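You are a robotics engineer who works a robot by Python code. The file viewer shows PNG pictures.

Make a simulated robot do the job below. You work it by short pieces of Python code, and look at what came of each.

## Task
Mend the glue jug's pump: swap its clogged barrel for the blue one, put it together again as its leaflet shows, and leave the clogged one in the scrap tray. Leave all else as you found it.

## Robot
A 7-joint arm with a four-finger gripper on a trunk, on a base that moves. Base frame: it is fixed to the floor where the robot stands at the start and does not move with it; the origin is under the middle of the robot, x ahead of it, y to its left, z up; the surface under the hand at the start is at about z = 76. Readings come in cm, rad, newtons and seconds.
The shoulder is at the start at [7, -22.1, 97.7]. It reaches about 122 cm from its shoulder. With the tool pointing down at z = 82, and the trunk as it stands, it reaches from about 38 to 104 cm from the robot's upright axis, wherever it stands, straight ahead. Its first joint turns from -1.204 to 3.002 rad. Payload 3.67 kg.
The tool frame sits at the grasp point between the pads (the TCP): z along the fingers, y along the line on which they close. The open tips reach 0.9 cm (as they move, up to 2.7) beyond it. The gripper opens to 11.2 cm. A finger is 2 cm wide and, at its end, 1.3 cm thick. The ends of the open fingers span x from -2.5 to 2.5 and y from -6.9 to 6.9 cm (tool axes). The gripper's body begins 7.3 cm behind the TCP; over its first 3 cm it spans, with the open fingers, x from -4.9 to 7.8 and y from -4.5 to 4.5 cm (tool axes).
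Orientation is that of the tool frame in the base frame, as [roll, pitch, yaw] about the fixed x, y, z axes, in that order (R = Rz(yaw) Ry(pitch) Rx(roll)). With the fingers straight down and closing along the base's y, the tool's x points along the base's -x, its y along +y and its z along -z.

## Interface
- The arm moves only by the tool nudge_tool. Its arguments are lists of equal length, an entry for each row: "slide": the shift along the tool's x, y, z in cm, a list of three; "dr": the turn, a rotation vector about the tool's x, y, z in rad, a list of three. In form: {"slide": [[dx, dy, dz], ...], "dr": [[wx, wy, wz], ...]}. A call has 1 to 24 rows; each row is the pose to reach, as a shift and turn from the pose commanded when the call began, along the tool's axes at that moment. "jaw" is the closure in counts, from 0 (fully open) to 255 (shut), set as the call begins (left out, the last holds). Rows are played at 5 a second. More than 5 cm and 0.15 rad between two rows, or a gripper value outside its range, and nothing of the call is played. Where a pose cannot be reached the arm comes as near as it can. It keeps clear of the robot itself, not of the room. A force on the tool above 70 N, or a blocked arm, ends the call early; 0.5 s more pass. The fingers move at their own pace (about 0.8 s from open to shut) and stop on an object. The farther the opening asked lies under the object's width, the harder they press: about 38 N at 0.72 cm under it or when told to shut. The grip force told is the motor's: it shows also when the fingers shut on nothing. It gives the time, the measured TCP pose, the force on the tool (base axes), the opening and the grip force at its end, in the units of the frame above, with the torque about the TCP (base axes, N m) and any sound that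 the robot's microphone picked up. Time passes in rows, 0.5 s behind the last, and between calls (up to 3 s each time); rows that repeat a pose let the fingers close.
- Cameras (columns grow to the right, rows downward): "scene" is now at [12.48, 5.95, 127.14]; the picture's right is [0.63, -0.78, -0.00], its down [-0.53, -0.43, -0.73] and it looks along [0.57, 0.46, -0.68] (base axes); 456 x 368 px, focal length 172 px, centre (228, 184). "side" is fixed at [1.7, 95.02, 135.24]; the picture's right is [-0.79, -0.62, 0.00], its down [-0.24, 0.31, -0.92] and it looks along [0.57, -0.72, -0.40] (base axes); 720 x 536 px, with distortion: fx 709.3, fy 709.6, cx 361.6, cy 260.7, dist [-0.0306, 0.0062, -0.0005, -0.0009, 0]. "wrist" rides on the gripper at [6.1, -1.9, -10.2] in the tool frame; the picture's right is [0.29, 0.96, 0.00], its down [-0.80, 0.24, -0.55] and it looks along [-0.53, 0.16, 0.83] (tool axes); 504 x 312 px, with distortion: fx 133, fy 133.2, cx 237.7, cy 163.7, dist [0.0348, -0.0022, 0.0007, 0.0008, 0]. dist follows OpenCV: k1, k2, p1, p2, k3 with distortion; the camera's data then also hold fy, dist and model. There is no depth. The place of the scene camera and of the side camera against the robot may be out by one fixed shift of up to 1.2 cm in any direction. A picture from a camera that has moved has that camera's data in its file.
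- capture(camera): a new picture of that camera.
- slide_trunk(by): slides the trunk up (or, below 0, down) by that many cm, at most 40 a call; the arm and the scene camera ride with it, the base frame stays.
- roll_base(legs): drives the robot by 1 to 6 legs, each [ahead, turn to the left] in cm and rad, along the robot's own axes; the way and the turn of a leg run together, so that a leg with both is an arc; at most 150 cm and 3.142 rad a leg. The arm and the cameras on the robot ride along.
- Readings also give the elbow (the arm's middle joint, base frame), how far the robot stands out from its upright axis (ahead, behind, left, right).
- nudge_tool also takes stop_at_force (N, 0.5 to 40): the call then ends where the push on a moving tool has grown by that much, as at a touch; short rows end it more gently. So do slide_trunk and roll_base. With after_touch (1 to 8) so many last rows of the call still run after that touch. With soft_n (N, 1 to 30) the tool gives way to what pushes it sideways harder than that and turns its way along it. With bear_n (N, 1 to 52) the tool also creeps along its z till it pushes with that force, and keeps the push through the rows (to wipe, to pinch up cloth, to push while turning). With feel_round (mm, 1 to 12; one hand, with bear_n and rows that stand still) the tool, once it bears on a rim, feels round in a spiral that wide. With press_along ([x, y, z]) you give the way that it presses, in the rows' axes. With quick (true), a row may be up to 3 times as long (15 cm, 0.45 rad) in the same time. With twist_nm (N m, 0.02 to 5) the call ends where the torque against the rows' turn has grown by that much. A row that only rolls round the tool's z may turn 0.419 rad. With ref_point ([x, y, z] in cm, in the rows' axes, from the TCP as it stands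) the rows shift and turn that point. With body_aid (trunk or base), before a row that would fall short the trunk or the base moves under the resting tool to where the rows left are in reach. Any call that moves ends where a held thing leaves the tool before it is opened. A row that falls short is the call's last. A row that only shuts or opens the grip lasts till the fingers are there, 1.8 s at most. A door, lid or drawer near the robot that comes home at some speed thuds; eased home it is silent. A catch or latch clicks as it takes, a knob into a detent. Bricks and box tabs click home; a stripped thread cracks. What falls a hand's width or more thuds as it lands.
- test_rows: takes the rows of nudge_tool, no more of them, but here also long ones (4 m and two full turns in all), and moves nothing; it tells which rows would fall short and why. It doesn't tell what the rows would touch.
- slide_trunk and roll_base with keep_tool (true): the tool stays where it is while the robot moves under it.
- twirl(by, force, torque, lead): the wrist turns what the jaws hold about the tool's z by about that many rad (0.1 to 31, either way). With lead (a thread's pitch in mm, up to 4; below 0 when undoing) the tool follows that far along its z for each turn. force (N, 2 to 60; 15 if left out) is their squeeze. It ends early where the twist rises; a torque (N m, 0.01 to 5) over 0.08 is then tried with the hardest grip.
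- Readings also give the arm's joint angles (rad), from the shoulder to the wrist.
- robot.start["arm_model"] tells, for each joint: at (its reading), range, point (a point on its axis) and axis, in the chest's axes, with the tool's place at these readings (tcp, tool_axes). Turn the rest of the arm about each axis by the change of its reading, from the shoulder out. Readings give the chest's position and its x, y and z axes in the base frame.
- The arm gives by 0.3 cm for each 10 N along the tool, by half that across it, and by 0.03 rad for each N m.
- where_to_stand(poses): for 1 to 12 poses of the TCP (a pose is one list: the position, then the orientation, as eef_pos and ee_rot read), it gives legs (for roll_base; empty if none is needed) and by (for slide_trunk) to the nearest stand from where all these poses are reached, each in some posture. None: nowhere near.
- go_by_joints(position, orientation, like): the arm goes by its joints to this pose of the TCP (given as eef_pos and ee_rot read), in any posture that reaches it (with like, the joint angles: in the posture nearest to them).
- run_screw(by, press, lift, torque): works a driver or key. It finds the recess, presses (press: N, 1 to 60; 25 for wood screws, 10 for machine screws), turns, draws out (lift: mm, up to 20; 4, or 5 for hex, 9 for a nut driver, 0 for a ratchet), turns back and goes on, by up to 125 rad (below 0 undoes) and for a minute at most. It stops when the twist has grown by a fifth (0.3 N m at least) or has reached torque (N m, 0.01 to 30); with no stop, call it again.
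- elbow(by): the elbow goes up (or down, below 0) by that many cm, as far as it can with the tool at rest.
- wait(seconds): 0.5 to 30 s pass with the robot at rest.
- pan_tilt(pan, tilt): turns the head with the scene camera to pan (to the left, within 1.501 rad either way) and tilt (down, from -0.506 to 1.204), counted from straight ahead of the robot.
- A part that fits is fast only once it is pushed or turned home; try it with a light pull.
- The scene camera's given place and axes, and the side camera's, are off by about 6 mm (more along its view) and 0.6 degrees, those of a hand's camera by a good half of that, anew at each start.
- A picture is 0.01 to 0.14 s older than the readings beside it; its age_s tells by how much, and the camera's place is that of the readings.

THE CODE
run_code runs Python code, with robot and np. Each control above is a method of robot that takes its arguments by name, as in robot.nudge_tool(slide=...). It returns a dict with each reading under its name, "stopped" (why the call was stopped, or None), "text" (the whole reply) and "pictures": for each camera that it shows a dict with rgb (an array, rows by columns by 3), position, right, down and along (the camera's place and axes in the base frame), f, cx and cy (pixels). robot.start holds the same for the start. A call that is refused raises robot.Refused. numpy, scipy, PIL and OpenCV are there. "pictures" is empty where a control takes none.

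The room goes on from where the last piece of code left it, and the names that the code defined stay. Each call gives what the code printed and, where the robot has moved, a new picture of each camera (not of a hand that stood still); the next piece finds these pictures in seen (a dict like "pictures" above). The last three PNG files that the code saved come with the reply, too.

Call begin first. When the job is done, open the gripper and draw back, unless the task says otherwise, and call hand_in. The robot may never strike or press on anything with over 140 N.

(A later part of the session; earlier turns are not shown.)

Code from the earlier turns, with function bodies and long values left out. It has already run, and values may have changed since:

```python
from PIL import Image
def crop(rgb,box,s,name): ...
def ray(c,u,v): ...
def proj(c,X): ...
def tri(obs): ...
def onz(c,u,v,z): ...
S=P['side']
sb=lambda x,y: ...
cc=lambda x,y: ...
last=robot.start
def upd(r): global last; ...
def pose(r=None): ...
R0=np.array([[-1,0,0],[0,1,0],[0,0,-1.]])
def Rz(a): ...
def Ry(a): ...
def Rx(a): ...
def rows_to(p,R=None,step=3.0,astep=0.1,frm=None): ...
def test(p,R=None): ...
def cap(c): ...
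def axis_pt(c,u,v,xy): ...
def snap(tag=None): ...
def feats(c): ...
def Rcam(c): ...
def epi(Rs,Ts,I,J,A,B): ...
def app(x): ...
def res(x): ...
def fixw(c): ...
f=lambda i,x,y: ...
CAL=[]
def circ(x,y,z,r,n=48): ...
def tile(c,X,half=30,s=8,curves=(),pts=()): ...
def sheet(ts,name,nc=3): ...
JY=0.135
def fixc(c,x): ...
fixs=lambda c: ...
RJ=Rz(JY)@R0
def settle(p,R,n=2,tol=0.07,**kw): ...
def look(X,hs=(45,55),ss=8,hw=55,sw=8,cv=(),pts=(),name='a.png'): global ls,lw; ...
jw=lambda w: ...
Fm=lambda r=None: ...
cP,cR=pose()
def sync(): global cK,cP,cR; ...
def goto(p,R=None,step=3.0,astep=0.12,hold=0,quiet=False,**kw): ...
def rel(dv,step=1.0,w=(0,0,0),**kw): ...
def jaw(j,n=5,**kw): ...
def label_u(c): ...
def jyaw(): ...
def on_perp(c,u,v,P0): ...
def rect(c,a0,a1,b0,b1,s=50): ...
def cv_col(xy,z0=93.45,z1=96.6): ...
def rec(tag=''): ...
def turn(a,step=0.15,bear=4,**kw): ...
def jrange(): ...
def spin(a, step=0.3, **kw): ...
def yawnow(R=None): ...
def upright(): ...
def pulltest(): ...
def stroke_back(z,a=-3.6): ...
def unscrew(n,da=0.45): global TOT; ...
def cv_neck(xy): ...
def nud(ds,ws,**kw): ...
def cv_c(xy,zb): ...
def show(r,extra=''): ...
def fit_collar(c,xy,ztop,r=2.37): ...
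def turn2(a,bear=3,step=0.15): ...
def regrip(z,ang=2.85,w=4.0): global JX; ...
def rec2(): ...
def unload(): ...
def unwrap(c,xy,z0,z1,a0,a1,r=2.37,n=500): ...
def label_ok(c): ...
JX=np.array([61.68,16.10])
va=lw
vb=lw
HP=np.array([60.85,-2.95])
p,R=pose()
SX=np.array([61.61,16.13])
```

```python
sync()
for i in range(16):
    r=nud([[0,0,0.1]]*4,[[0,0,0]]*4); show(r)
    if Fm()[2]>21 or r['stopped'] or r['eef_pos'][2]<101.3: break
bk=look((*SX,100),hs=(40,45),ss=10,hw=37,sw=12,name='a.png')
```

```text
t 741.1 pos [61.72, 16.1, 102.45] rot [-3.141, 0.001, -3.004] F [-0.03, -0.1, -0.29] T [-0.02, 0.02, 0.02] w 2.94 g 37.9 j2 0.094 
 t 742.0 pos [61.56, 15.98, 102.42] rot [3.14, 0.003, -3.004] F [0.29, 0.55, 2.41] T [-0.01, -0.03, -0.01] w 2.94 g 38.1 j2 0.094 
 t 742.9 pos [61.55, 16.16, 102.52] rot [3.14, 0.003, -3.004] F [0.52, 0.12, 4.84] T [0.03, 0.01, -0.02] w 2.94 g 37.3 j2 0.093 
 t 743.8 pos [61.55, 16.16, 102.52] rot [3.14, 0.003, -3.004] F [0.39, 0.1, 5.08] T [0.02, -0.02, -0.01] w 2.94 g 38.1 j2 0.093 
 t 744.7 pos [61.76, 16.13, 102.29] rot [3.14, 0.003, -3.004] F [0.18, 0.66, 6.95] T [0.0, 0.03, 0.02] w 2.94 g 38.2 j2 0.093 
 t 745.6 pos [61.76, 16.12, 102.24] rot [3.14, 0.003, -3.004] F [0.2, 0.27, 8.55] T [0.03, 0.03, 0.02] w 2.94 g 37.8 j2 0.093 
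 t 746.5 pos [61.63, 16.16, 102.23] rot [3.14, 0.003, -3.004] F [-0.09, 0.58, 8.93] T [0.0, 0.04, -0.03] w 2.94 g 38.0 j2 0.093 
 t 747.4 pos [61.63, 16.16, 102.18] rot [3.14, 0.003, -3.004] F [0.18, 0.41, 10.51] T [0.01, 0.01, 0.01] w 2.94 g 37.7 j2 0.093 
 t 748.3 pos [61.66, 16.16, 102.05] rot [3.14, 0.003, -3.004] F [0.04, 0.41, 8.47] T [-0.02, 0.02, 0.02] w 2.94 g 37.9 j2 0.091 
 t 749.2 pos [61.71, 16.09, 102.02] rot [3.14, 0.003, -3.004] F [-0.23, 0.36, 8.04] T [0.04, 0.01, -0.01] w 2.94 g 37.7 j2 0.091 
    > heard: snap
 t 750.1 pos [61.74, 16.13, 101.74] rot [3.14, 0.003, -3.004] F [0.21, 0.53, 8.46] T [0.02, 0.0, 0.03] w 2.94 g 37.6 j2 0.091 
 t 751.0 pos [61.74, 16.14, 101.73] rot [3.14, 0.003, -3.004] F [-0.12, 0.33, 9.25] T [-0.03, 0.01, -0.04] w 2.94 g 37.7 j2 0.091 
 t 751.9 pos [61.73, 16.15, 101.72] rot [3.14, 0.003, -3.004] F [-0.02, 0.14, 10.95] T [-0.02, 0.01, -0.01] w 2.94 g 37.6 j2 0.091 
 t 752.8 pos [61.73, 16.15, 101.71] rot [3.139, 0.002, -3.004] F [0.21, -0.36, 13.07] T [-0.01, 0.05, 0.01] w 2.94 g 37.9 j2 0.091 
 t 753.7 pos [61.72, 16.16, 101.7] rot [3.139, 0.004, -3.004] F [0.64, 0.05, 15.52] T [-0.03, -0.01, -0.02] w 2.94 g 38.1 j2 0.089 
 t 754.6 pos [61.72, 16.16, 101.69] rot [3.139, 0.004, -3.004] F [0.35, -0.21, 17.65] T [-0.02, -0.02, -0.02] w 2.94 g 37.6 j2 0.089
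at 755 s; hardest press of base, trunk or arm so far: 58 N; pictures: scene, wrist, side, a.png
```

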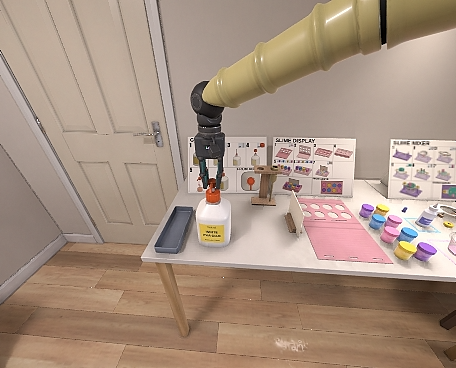

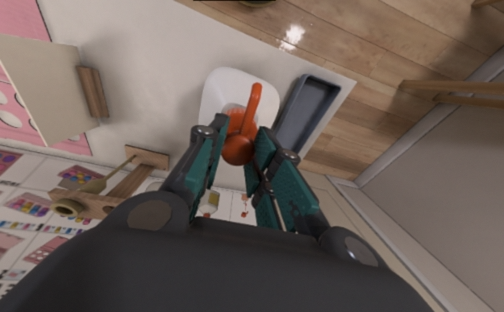

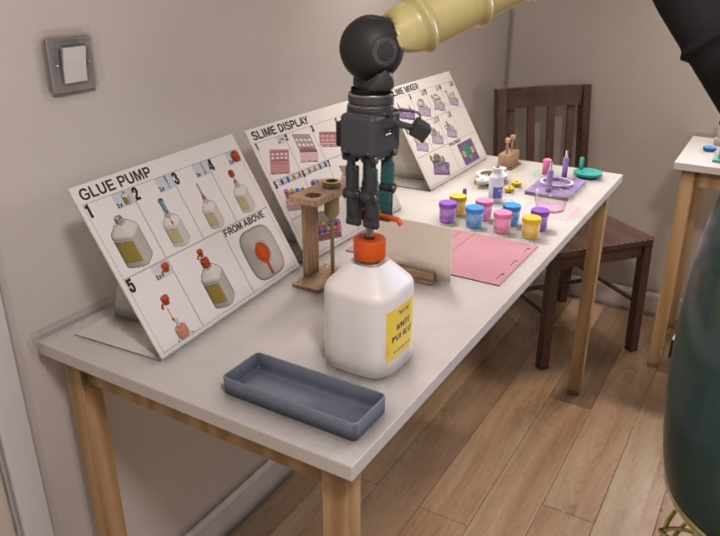

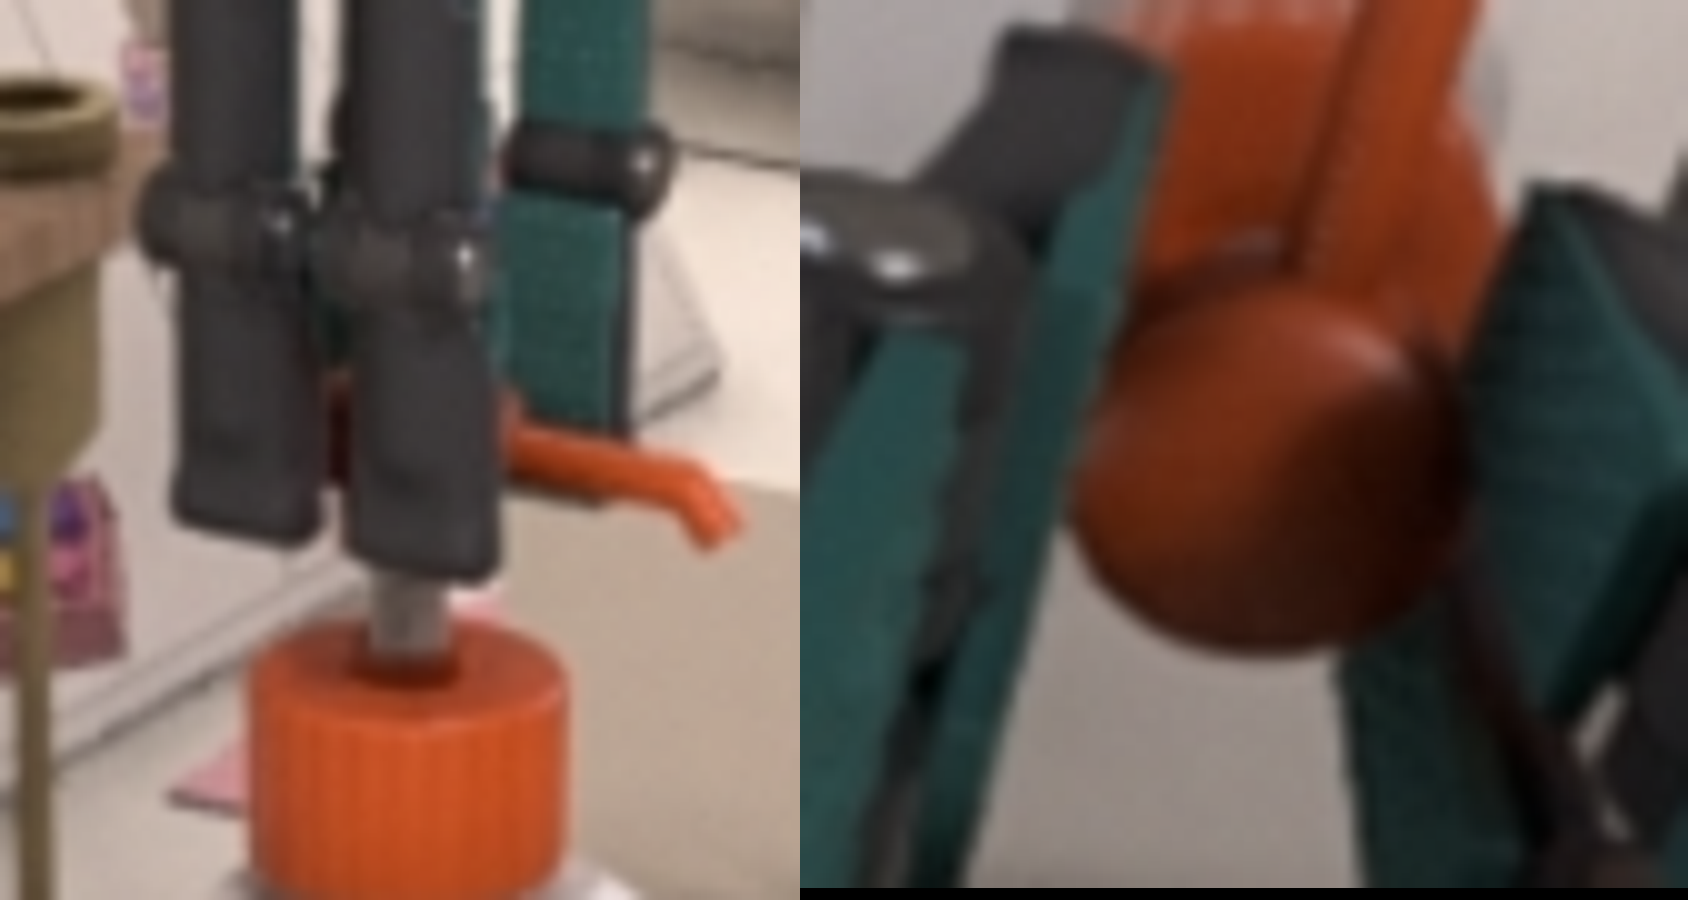

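```python
unload()
r=goto((*SX,103.8),RJ,step=0.25,stop_at_force=4)
bk=look((*SX,100),hs=(40,45),ss=10,hw=37,sw=12,name='a.png')
r=goto((*SX,101.4),RJ,step=0.12,stop_at_force=4)
jaw(jw(3.6),3); jaw(jw(5.5),3); sync()
goto((*SX,110),RJ,step=1.5,hold=2)
s=cap('side'); w=fixw(cap('wrist'))
A=Image.fromarray(S['rgb']).crop((335,195,415,275)).resize((720,720),Image.BICUBIC); B=Image.fromarray(s['rgb']).crop((335,195,415,275)).resize((720,720),Image.BICUBIC)
Image.fromarray(np.hstack([np.array(A),np.array(B)])).save('b.png')
Image.fromarray(tile(w,(*SX,92),45,9)[0]).save('c.png')
```

```text
unloaded t 757.1 pos [61.74, 16.16, 101.7] rot [3.14, 0.0, -3.004] F [-0.19, 0.06, 2.61] T [-0.02, -0.02, -0.01] w 2.94 g 37.7 j2 0.089 
 t 759.4 pos [61.54, 16.0, 103.69] rot [3.14, -0.001, -3.012] F [0.6, 1.0, -0.9] T [-0.03, -0.06, 0.02] w 2.94 g 37.8 j2 0.098 
 t 763.8 pos [61.69, 16.18, 101.74] rot [3.14, -0.001, -3.012] F [0.5, 0.9, 1.7] T [0.04, 0.01, 0.02] w 2.94 g 37.5 j2 0.089 STOP stopped in row 20: the force on the tool changed by as much as was asked; the commanded pose now lies on the row's line, as far along as the tool got
jaw t 764.8 pos [61.59, 16.04, 101.79] rot [3.139, -0.001, -3.004] F [0.03, 0.13, 0.13] T [-0.01, -0.05, 0.02] w 3.55 g 0.0 j2 0.091 
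jaw t 765.8 pos [61.61, 16.02, 101.77] rot [3.137, -0.001, -3.004] F [0.13, -0.22, -0.14] T [-0.03, -0.02, 0.04] w 5.48 g 0.0 j2 0.091 
 t 767.6 pos [61.68, 16.37, 110.1] rot [-3.137, 0.0, -3.006] F [0.15, -0.22, 0.08] T [0.03, 0.01, -0.01] w 5.48 g 0.1 j2 0.093
at 768 s; hardest press of base, trunk or arm so far: 58 N; pictures: scene, wrist, side, a.png, b.png, c.png
```

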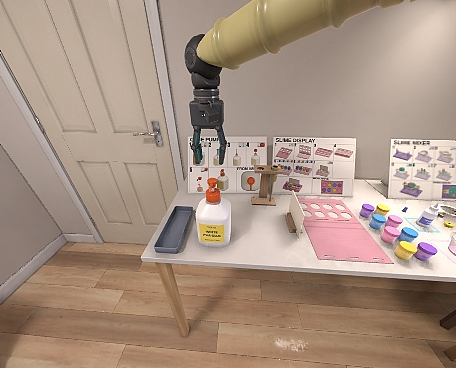

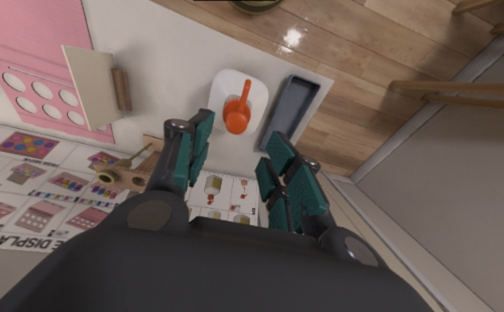

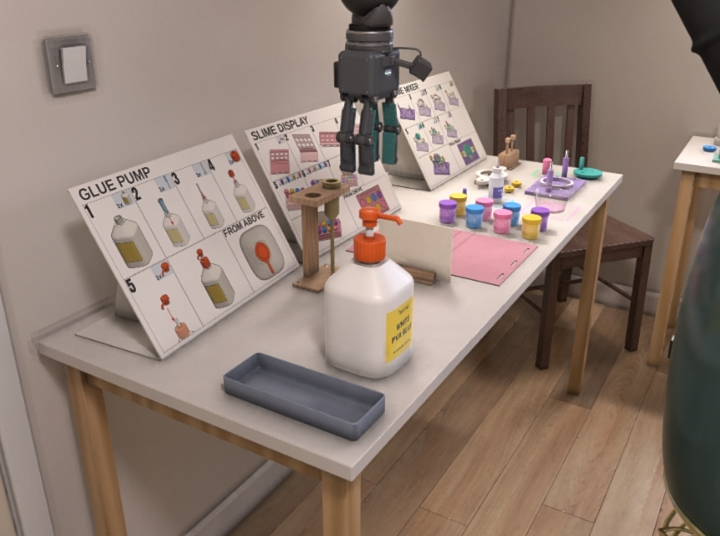

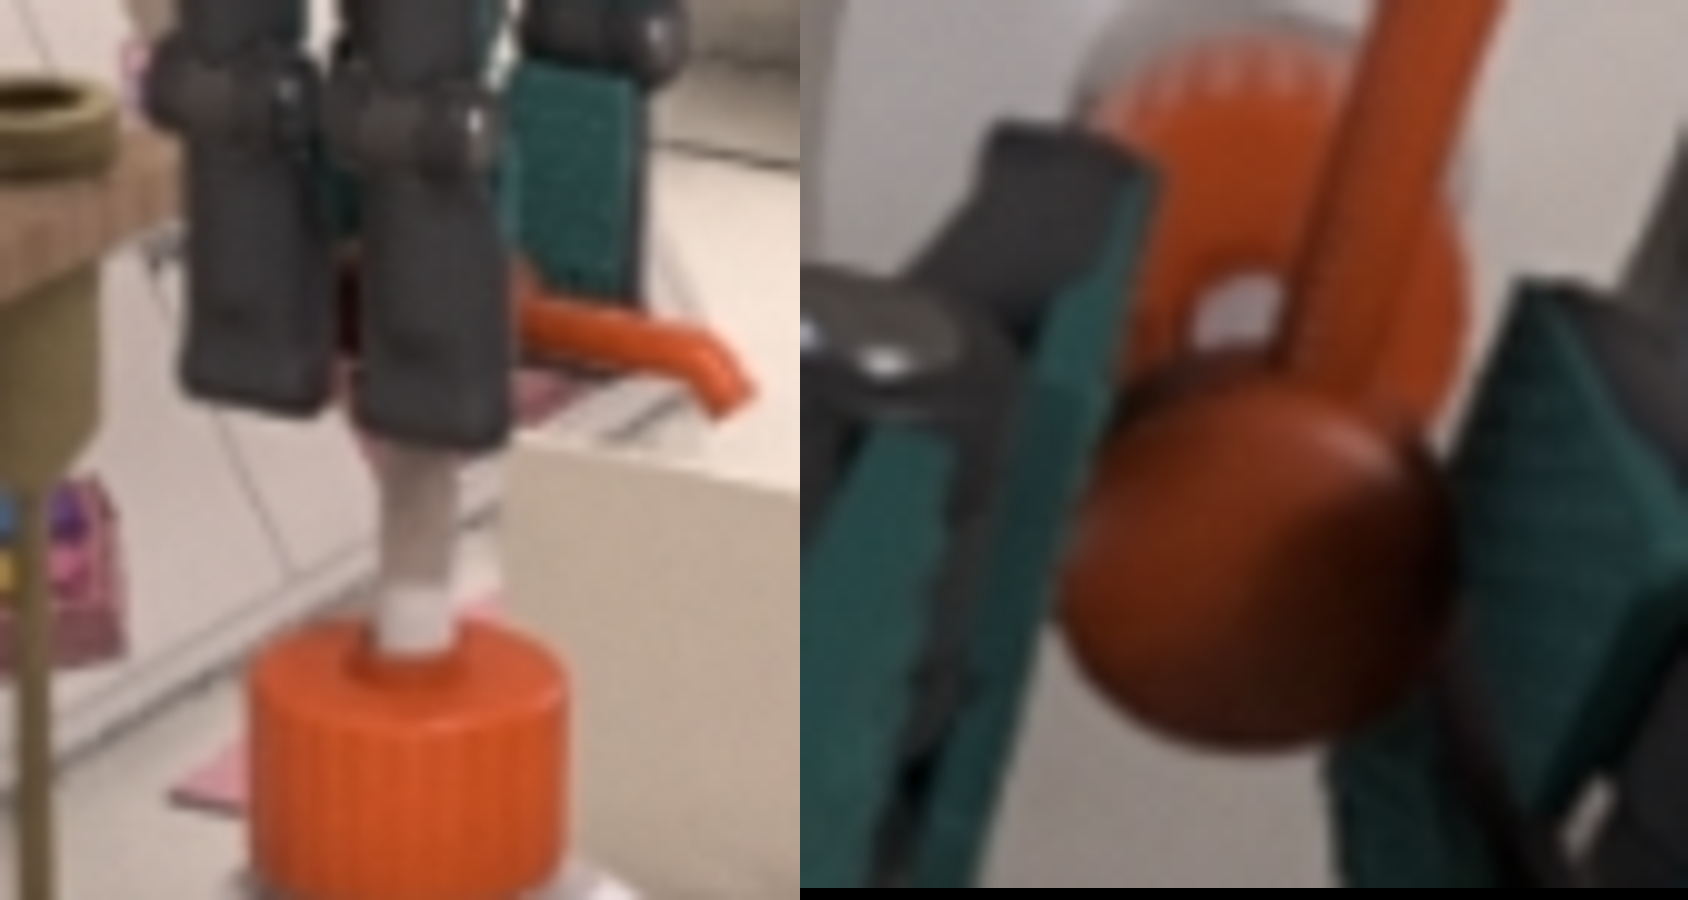

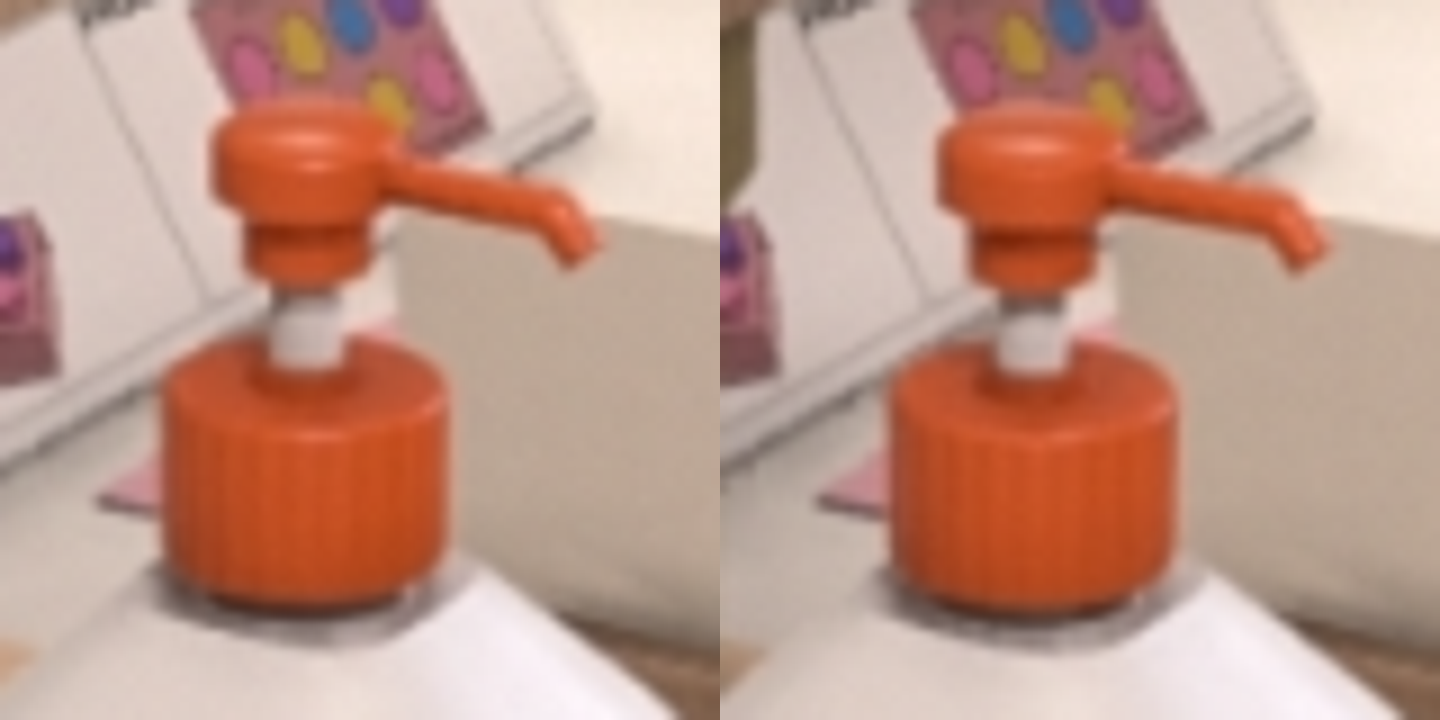

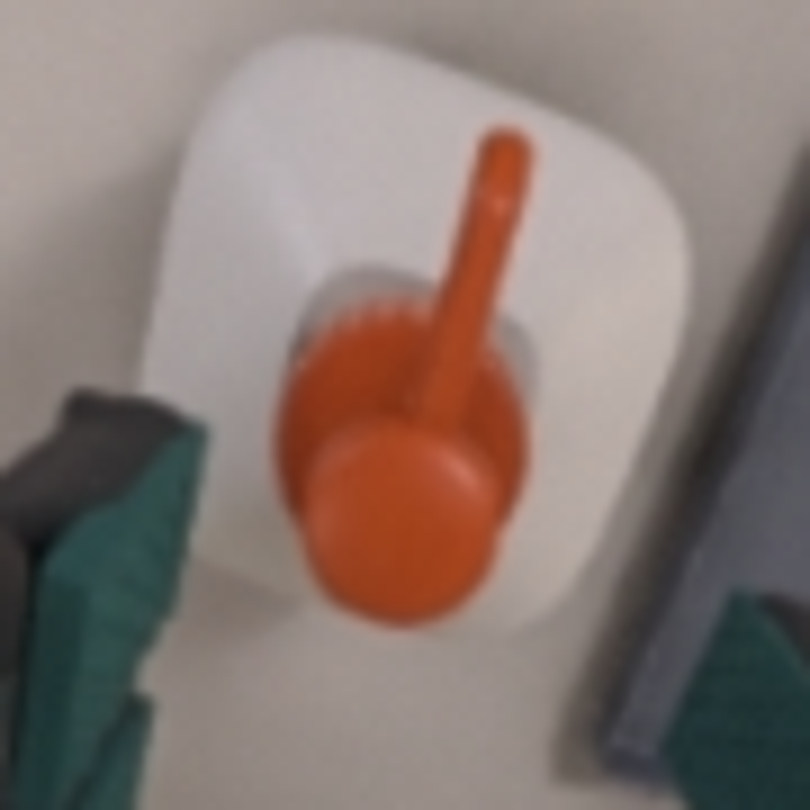

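```python
goto((64,20,108),Rz(1.6)@RJ,astep=0.14,hold=2,jaw=0); tv1=fixw(cap('wrist'))
goto((62,25,108),Rz(1.7)@RJ,astep=0.14,hold=2); tv2=fixw(cap('wrist')); print(last['joint angles'],last['elbow'])
ts=[tile(c,(61.5,32.5,78),(75,45),7) for c in (tv1,tv2)]+[tile(fixs(cap('side')),(61.5,32.5,78),(105,63),5),tile(CAL[1],(61.5,32.5,78),(105,63),5)]
bk=sheet(ts,'a.png',2)
```

```text
t 770.6 pos [63.98, 20.0, 107.95] rot [-3.14, -0.004, -1.411] F [0.01, -0.07, 0.18] T [0.03, 0.02, -0.01] w 11.21 g 0.0 j2 0.122 
 t 771.5 pos [61.96, 24.95, 107.97] rot [3.14, -0.003, -1.312] F [0.32, 0.31, -0.18] T [0.01, 0.05, 0.01] w 11.21 g 0.0 j2 0.042 
[2.271, 0.042, 1.36, 1.463, -0.859, -1.511, -0.508] [47.57, -20.73, 130.63]
at 772 s; hardest press of base, trunk or arm so far: 58 N; pictures: scene, wrist, side
```

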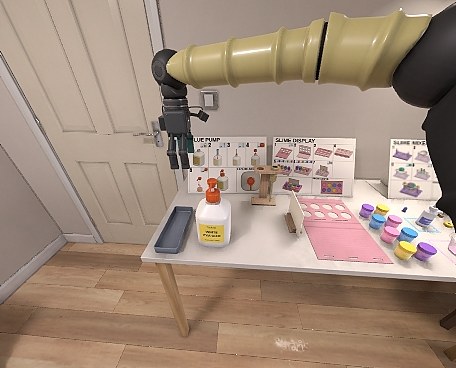

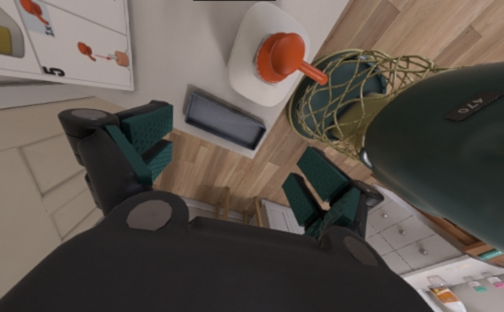

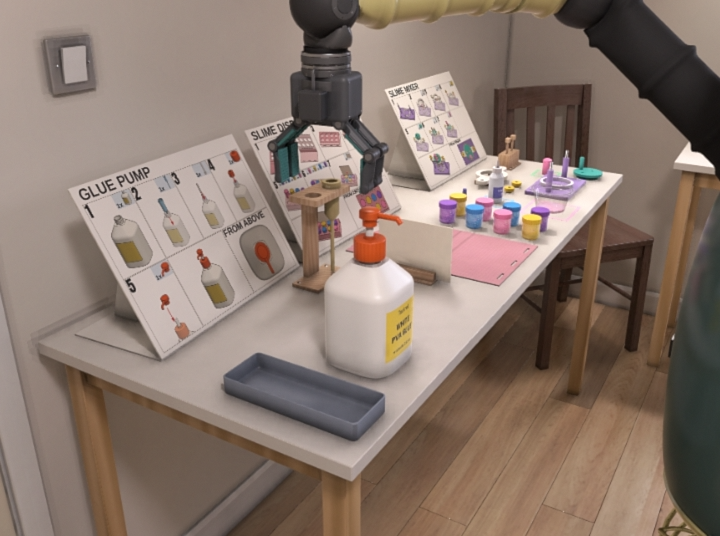

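```python
ts=[tile(c,(61.5,32.5,78),(60,40),6) for c in (tv1,tv2)]+[tile(fixs(cap('side')),(61.5,32.5,78),(90,60),4),tile(CAL[1],(61.5,32.5,78),(90,60),4)]
bk=sheet(ts,'d.png',2)
```

```text
at 772 s; hardest press of base, trunk or arm so far: 58 N; pictures: d.png
```

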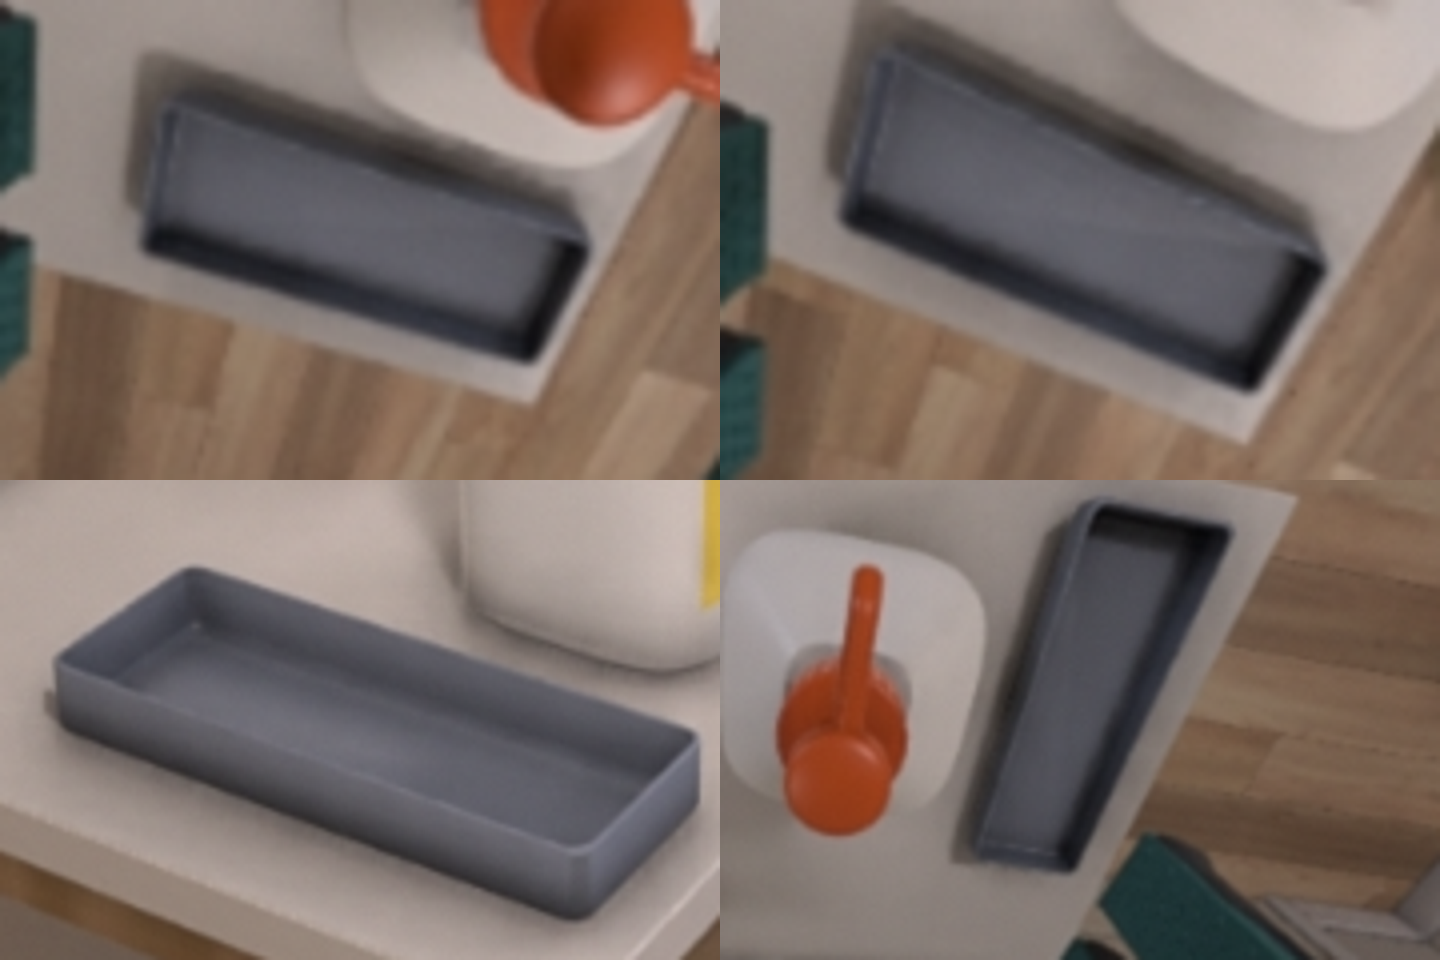

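```python
cs=dict(farR=[bk(166,103),bk(878,50),bk(193,564),bk(974,864)],farL=[bk(139,252),bk(836,222),bk(48,663),bk(1078,875)],
nearL=[bk(535,368),bk(1255,398),bk(583,856),bk(1236,524)],nearR=[bk(594,243),bk(1331,264),bk(706,735),bk(1088,496)])
TC={}
for k,v in cs.items(): TC[k]=tri(v)[0]; print(k,tri(v))
cen=np.mean(list(TC.values()),0); ax=(TC['farR']+TC['farL']-TC['nearL']-TC['nearR'])/2; wd=(TC['farL']+TC['nearL']-TC['farR']-TC['nearR'])/2
print(cen,np.linalg.norm(ax),np.arctan2(ax[1],ax[0]),np.linalg.norm(wd))
goto((64,16,110),Rz(1.57)@RJ,quiet=True); goto((86,-8,110),Rz(1.57)@RJ,hold=1,jaw=jw(5.2)); print(last['joint angles'],last['elbow'])
RH=Rz(JY)@Rx(np.pi/2)@Rz(np.pi/2)@R0; print(RH.round(2))
d,w,n=rows_to((87.9,-11,108),RH,frm=(cP,cR)); print(robot.test_rows(slide=[(d*k/12).tolist() for k in range(1,13)],dr=[(w*k/12).tolist() for k in range(1,13)])['text'])
test((87.4,-6.6,97.25),RH); test((87.4,-6.6,118),RH)
```

```text
farR (array([73.02, 29.5 , 79.08]), [0.07, 0.24, 0.08, 0.33])
farL (array([72.03, 37.72, 78.95]), [0.12, 0.2, 0.1, 0.19])
nearL (array([49.48, 34.72, 78.93]), [0.11, 0.17, 0.13, 0.14])
nearR (array([50.6 , 26.51, 78.8 ]), [0.19, 0.24, 0.05, 0.33])
[61.2825 32.1125 78.94  ] 22.684085831260656 0.1324204382447251 8.28246642009492
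 t 775.8 pos [85.97, -7.89, 110.14] rot [3.138, -0.001, -1.439] F [-0.7, -0.4, 0.6] T [0.01, 0.0, 0.0] w 5.21 g 0.0 j2 0.361 
[2.178, 0.361, 1.201, 1.173, -1.002, -1.682, -0.969] [48.33, -37.39, 125.08]
[[-0.   -0.99 -0.13]
 [-0.   -0.13  0.99]
 [-1.    0.   -0.  ]]
every row is in reach
(87.4, -6.6, 97.25) every row is in reach
(87.4, -6.6, 118) every row is in reach
at 776 s; hardest press of base, trunk or arm so far: 58 N; pictures: scene, wrist, side
```

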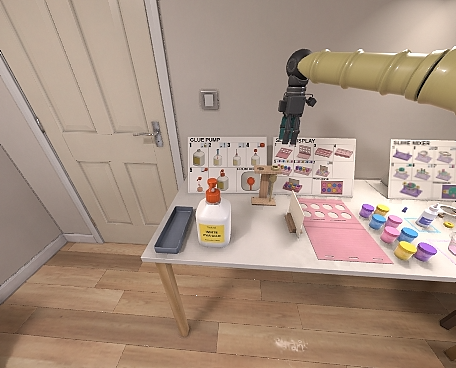

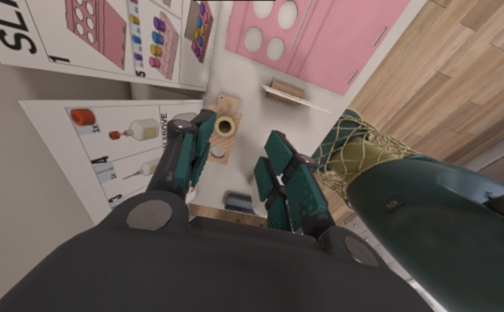

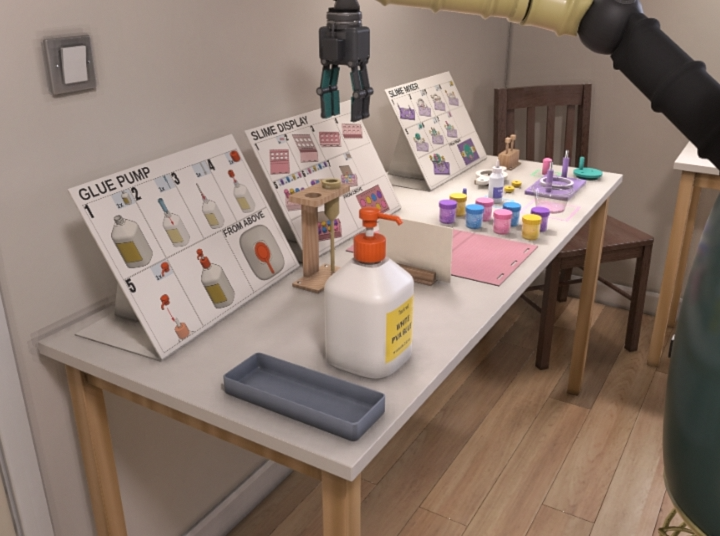

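```python
for t in (0.4,0.8,1.2,np.pi/2):
    r=goto((87.8,-9.5,110),Rz(JY)@Rx(t)@Rz(np.pi/2)@R0,astep=0.08,quiet=True); print(round(t,2),r['joint angles'],r['elbow'],r['stopped'])
    if r['stopped'] or r['elbow'][2]<105: break
```

```text
0.4 [2.061, 0.483, 1.353, 1.136, -0.841, -1.571, -1.028] [49.3, -42.93, 119.95] None
0.8 [1.943, 0.595, 1.477, 1.171, -0.623, -1.417, -1.087] [49.28, -48.4, 113.8] None
1.2 [1.778, 0.67, 1.63, 1.215, -0.387, -1.272, -1.189] [49.02, -51.66, 106.47] None
1.57 [1.576, 0.7, 1.812, 1.262, -0.178, -1.164, -1.316] [49.17, -53.26, 99.22] None
at 782 s; hardest press of base, trunk or arm so far: 58 N; pictures: scene, wrist, side
```

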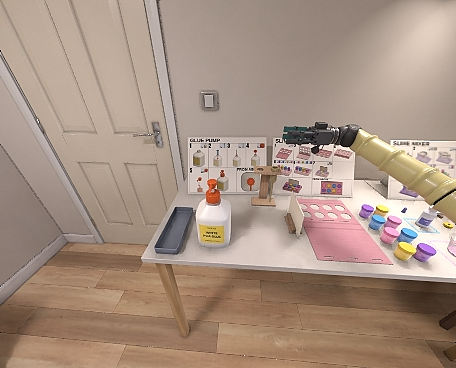

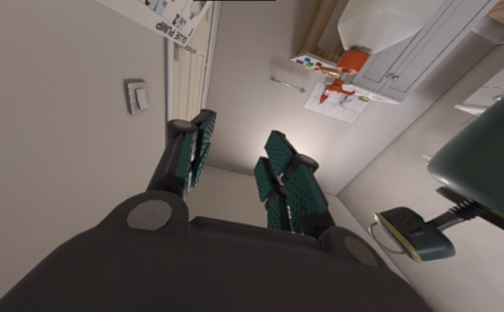

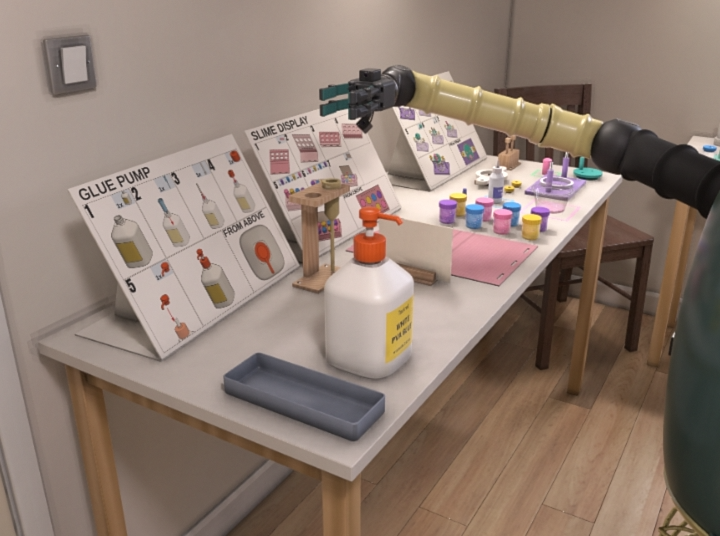

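```python
r=upd(robot.elbow(by=20)); print(r['joint angles'],r['elbow'],r['stopped']); show(r)
OX=np.array([87.17,-5.08]); zd=RH[:,2]
def hp(back,z): return np.r_[OX-zd[:2]*back,z]
goto(hp(7,104),RH,step=1.5,hold=1); print(last['elbow'])
r=goto(hp(7,98.0),RH,step=0.8,hold=2,stop_at_force=4); print(last['elbow'])
bk=look((*OX,95),hs=(60,50),ss=7,hw=60,sw=6,name='a.png',cv=[circ(*OX,95.7,1.8),circ(*OX,94.5,1.8)])
```

```text
[2.121, 0.579, 0.806, 1.262, 0.651, -1.281, -1.817] [46.4, -48.46, 119.12] None
 t 784.6 pos [87.8, -9.6, 109.83] rot [-0.909, 1.57, 0.797] F [-0.2, -0.7, -0.5] T [0.02, 0.01, -0.01] w 5.21 g 0.0 j2 0.579 
 t 786.1 pos [88.1, -11.99, 103.97] rot [-1.369, 1.569, 0.337] F [-0.1, 0.3, 0.2] T [-0.04, 0.05, 0.0] w 5.21 g 0.2 j2 0.604 
[47.38, -49.3, 116.38]
 t 789.1 pos [88.2, -11.87, 97.99] rot [-1.3, 1.566, 0.408] F [0.15, 0.16, -0.69] T [0.03, -0.02, 0.02] w 5.21 g 0.1 j2 0.606 
[48.54, -49.29, 113.49]
at 789 s; hardest press of base, trunk or arm so far: 58 N; pictures: scene, wrist, side, a.png
```

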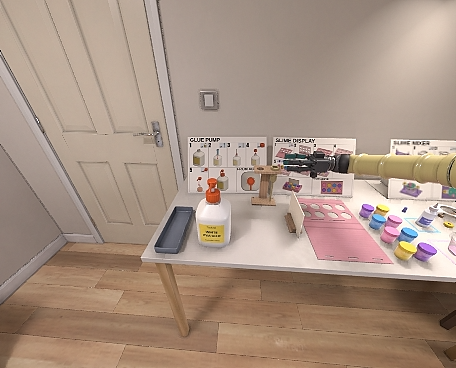

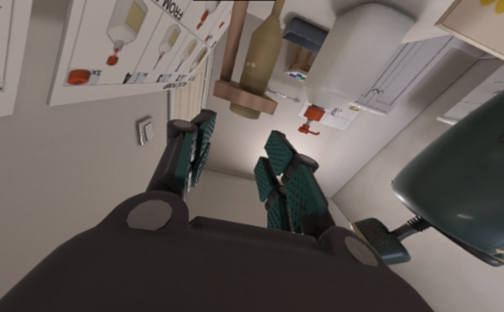

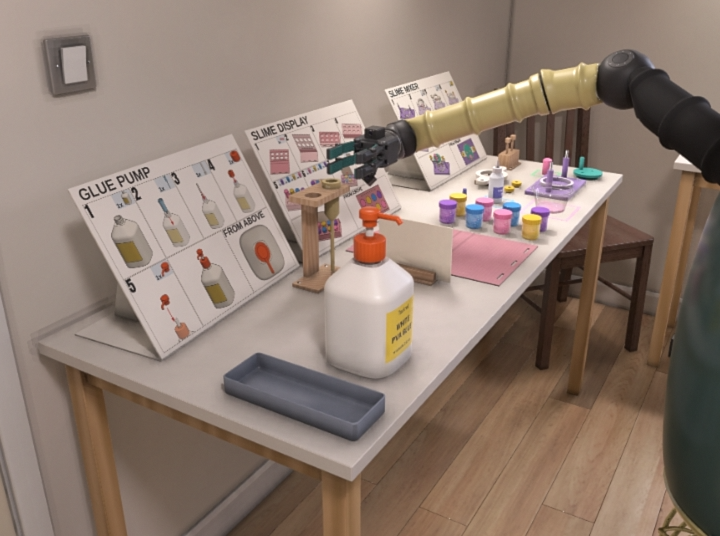

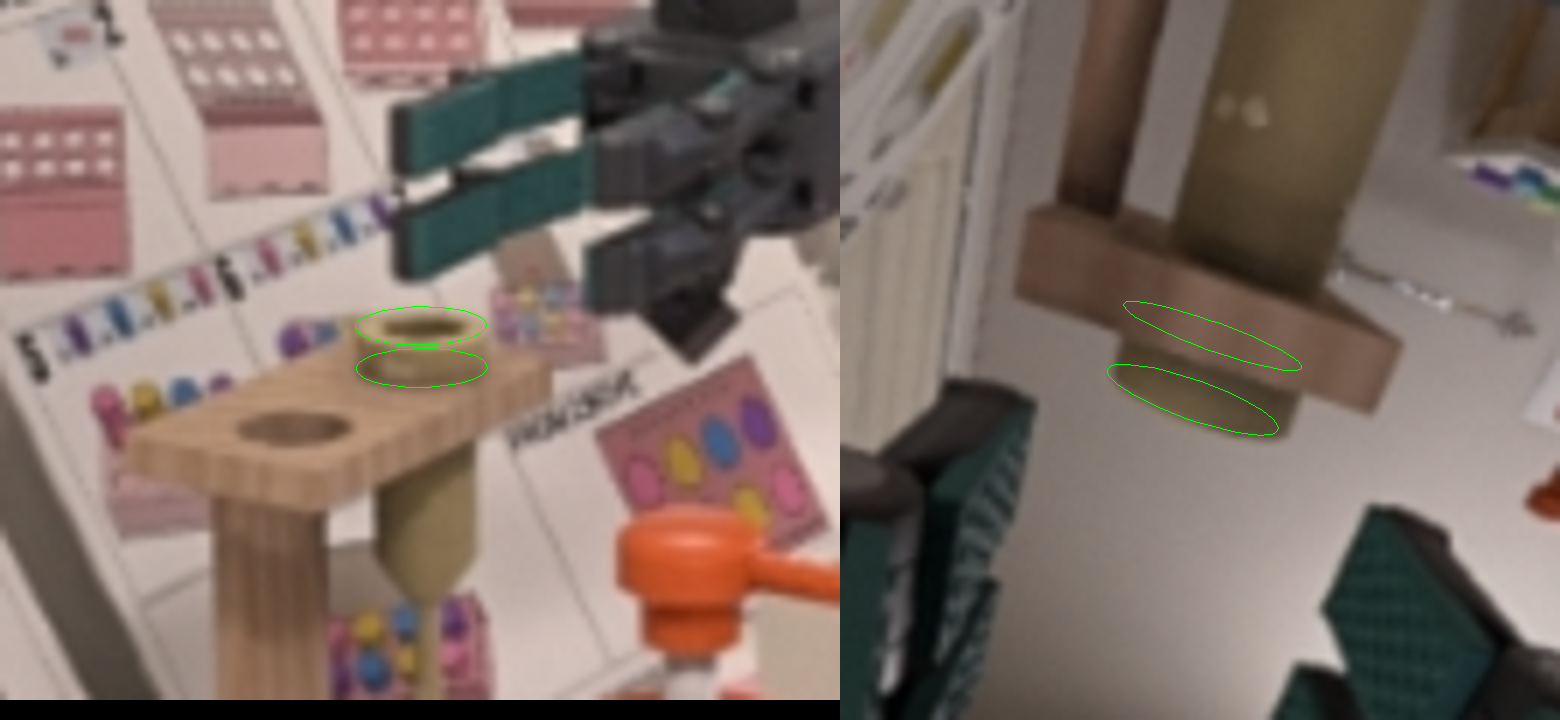

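```python
OX=np.array([87.10,-5.08])
r=goto(hp(1.4,98.0),RH,step=0.4,hold=1,stop_at_force=3,jaw=jw(4.7))
if not r['stopped']:
    r=goto(hp(1.4,96.8),RH,step=0.08,stop_at_force=2.5)
    zt=pose()[0][2]; print('touch z',zt)
    goto(hp(1.4,zt+0.2),RH,step=0.1,hold=2)
    jaw(jw(4.0),3); jaw(255,4); GO=pose()
bk=look((*OX,95),hs=(60,50),ss=7,hw=60,sw=6,name='a.png')
```

```text
t 792.3 pos [87.44, -6.6, 98.02] rot [-1.118, 1.567, 0.587] F [0.0, 1.2, -0.4] T [-0.07, 0.03, 0.03] w 4.69 g 0.1 j2 0.565 
 t 795.7 pos [87.31, -6.53, 97.15] rot [-0.84, 1.568, 0.867] F [0.6, 0.3, 0.4] T [-0.05, -0.01, -0.01] w 4.69 g 0.0 j2 0.565 STOP stopped in row 14: the force on the tool changed by as much as was asked; the commanded pose now lies on the row's line, as far along as the tool got
touch z 97.15
 t 796.7 pos [87.23, -6.6, 97.41] rot [-1.121, 1.569, 0.587] F [0.04, 0.12, 0.34] T [0.0, -0.04, -0.01] w 4.69 g 0.1 j2 0.565 
jaw t 797.7 pos [87.36, -6.45, 97.35] rot [1.427, 1.565, 3.133] F [-0.03, -0.09, -0.19] T [0.01, 0.01, 0.0] w 4.01 g 0.1 j2 0.564 
jaw t 798.9 pos [87.34, -6.45, 97.39] rot [1.183, 1.565, 2.887] F [0.73, 0.23, 0.29] T [0.08, 0.0, 0.03] w 3.62 g 37.8 j2 0.565
at 799 s; hardest press of base, trunk or arm so far: 58 N; pictures: scene, wrist, side, a.png
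```

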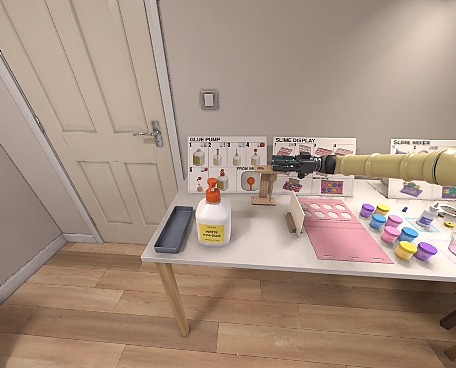

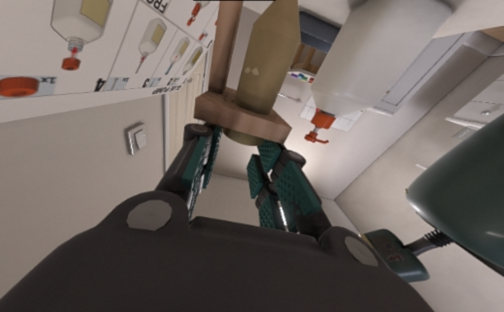

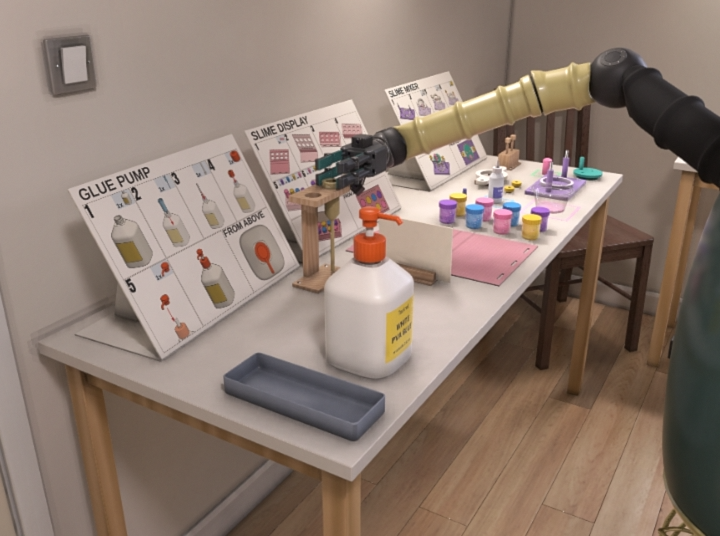

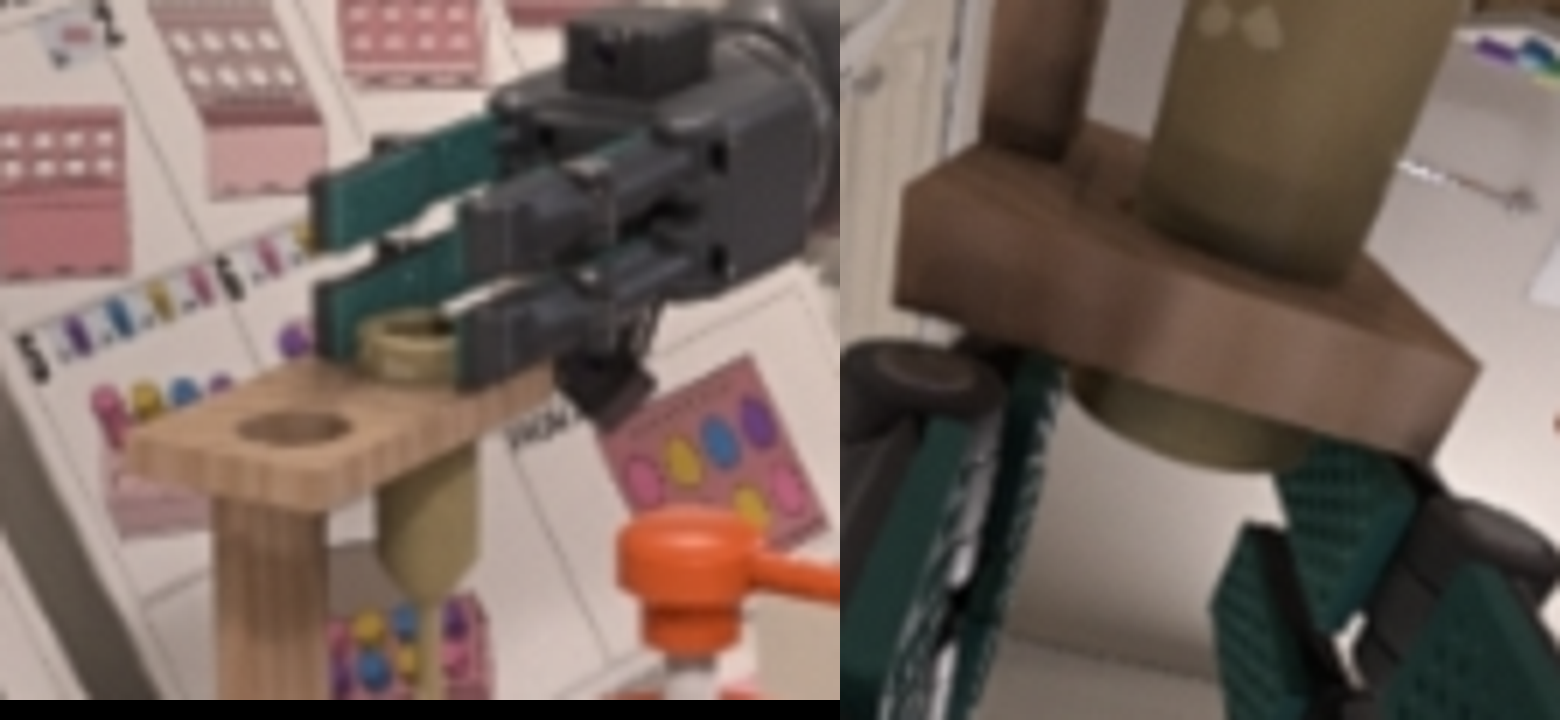

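```python
sync()
r=rel((0,0,7),step=0.35,stop_at_force=4)
if not r['stopped']: r=goto((cP[0],cP[1],119),RH,step=1.0,hold=2)
print(last['joint angles'],last['elbow'])
bk=look((*OX,107),hs=(50,80),ss=5,hw=100,sw=4,name='a.png')
```

```text
t 803.5 pos [87.12, -6.35, 104.29] rot [1.445, 1.567, -3.136] F [0.3, 0.2, 0.2] T [0.03, 0.0, -0.01] w 3.62 g 38.0 j2 0.567 
 t 807.1 pos [87.33, -6.32, 119.04] rot [1.219, 1.567, 2.923] F [0.06, 0.18, -0.26] T [0.01, 0.01, 0.02] w 3.62 g 37.7 j2 0.532 
[2.203, 0.532, 0.836, 1.223, 0.675, -1.262, -1.7] [45.65, -46.39, 122.79]
at 807 s; hardest press of base, trunk or arm so far: 58 N; pictures: scene, wrist, side, a.png
```

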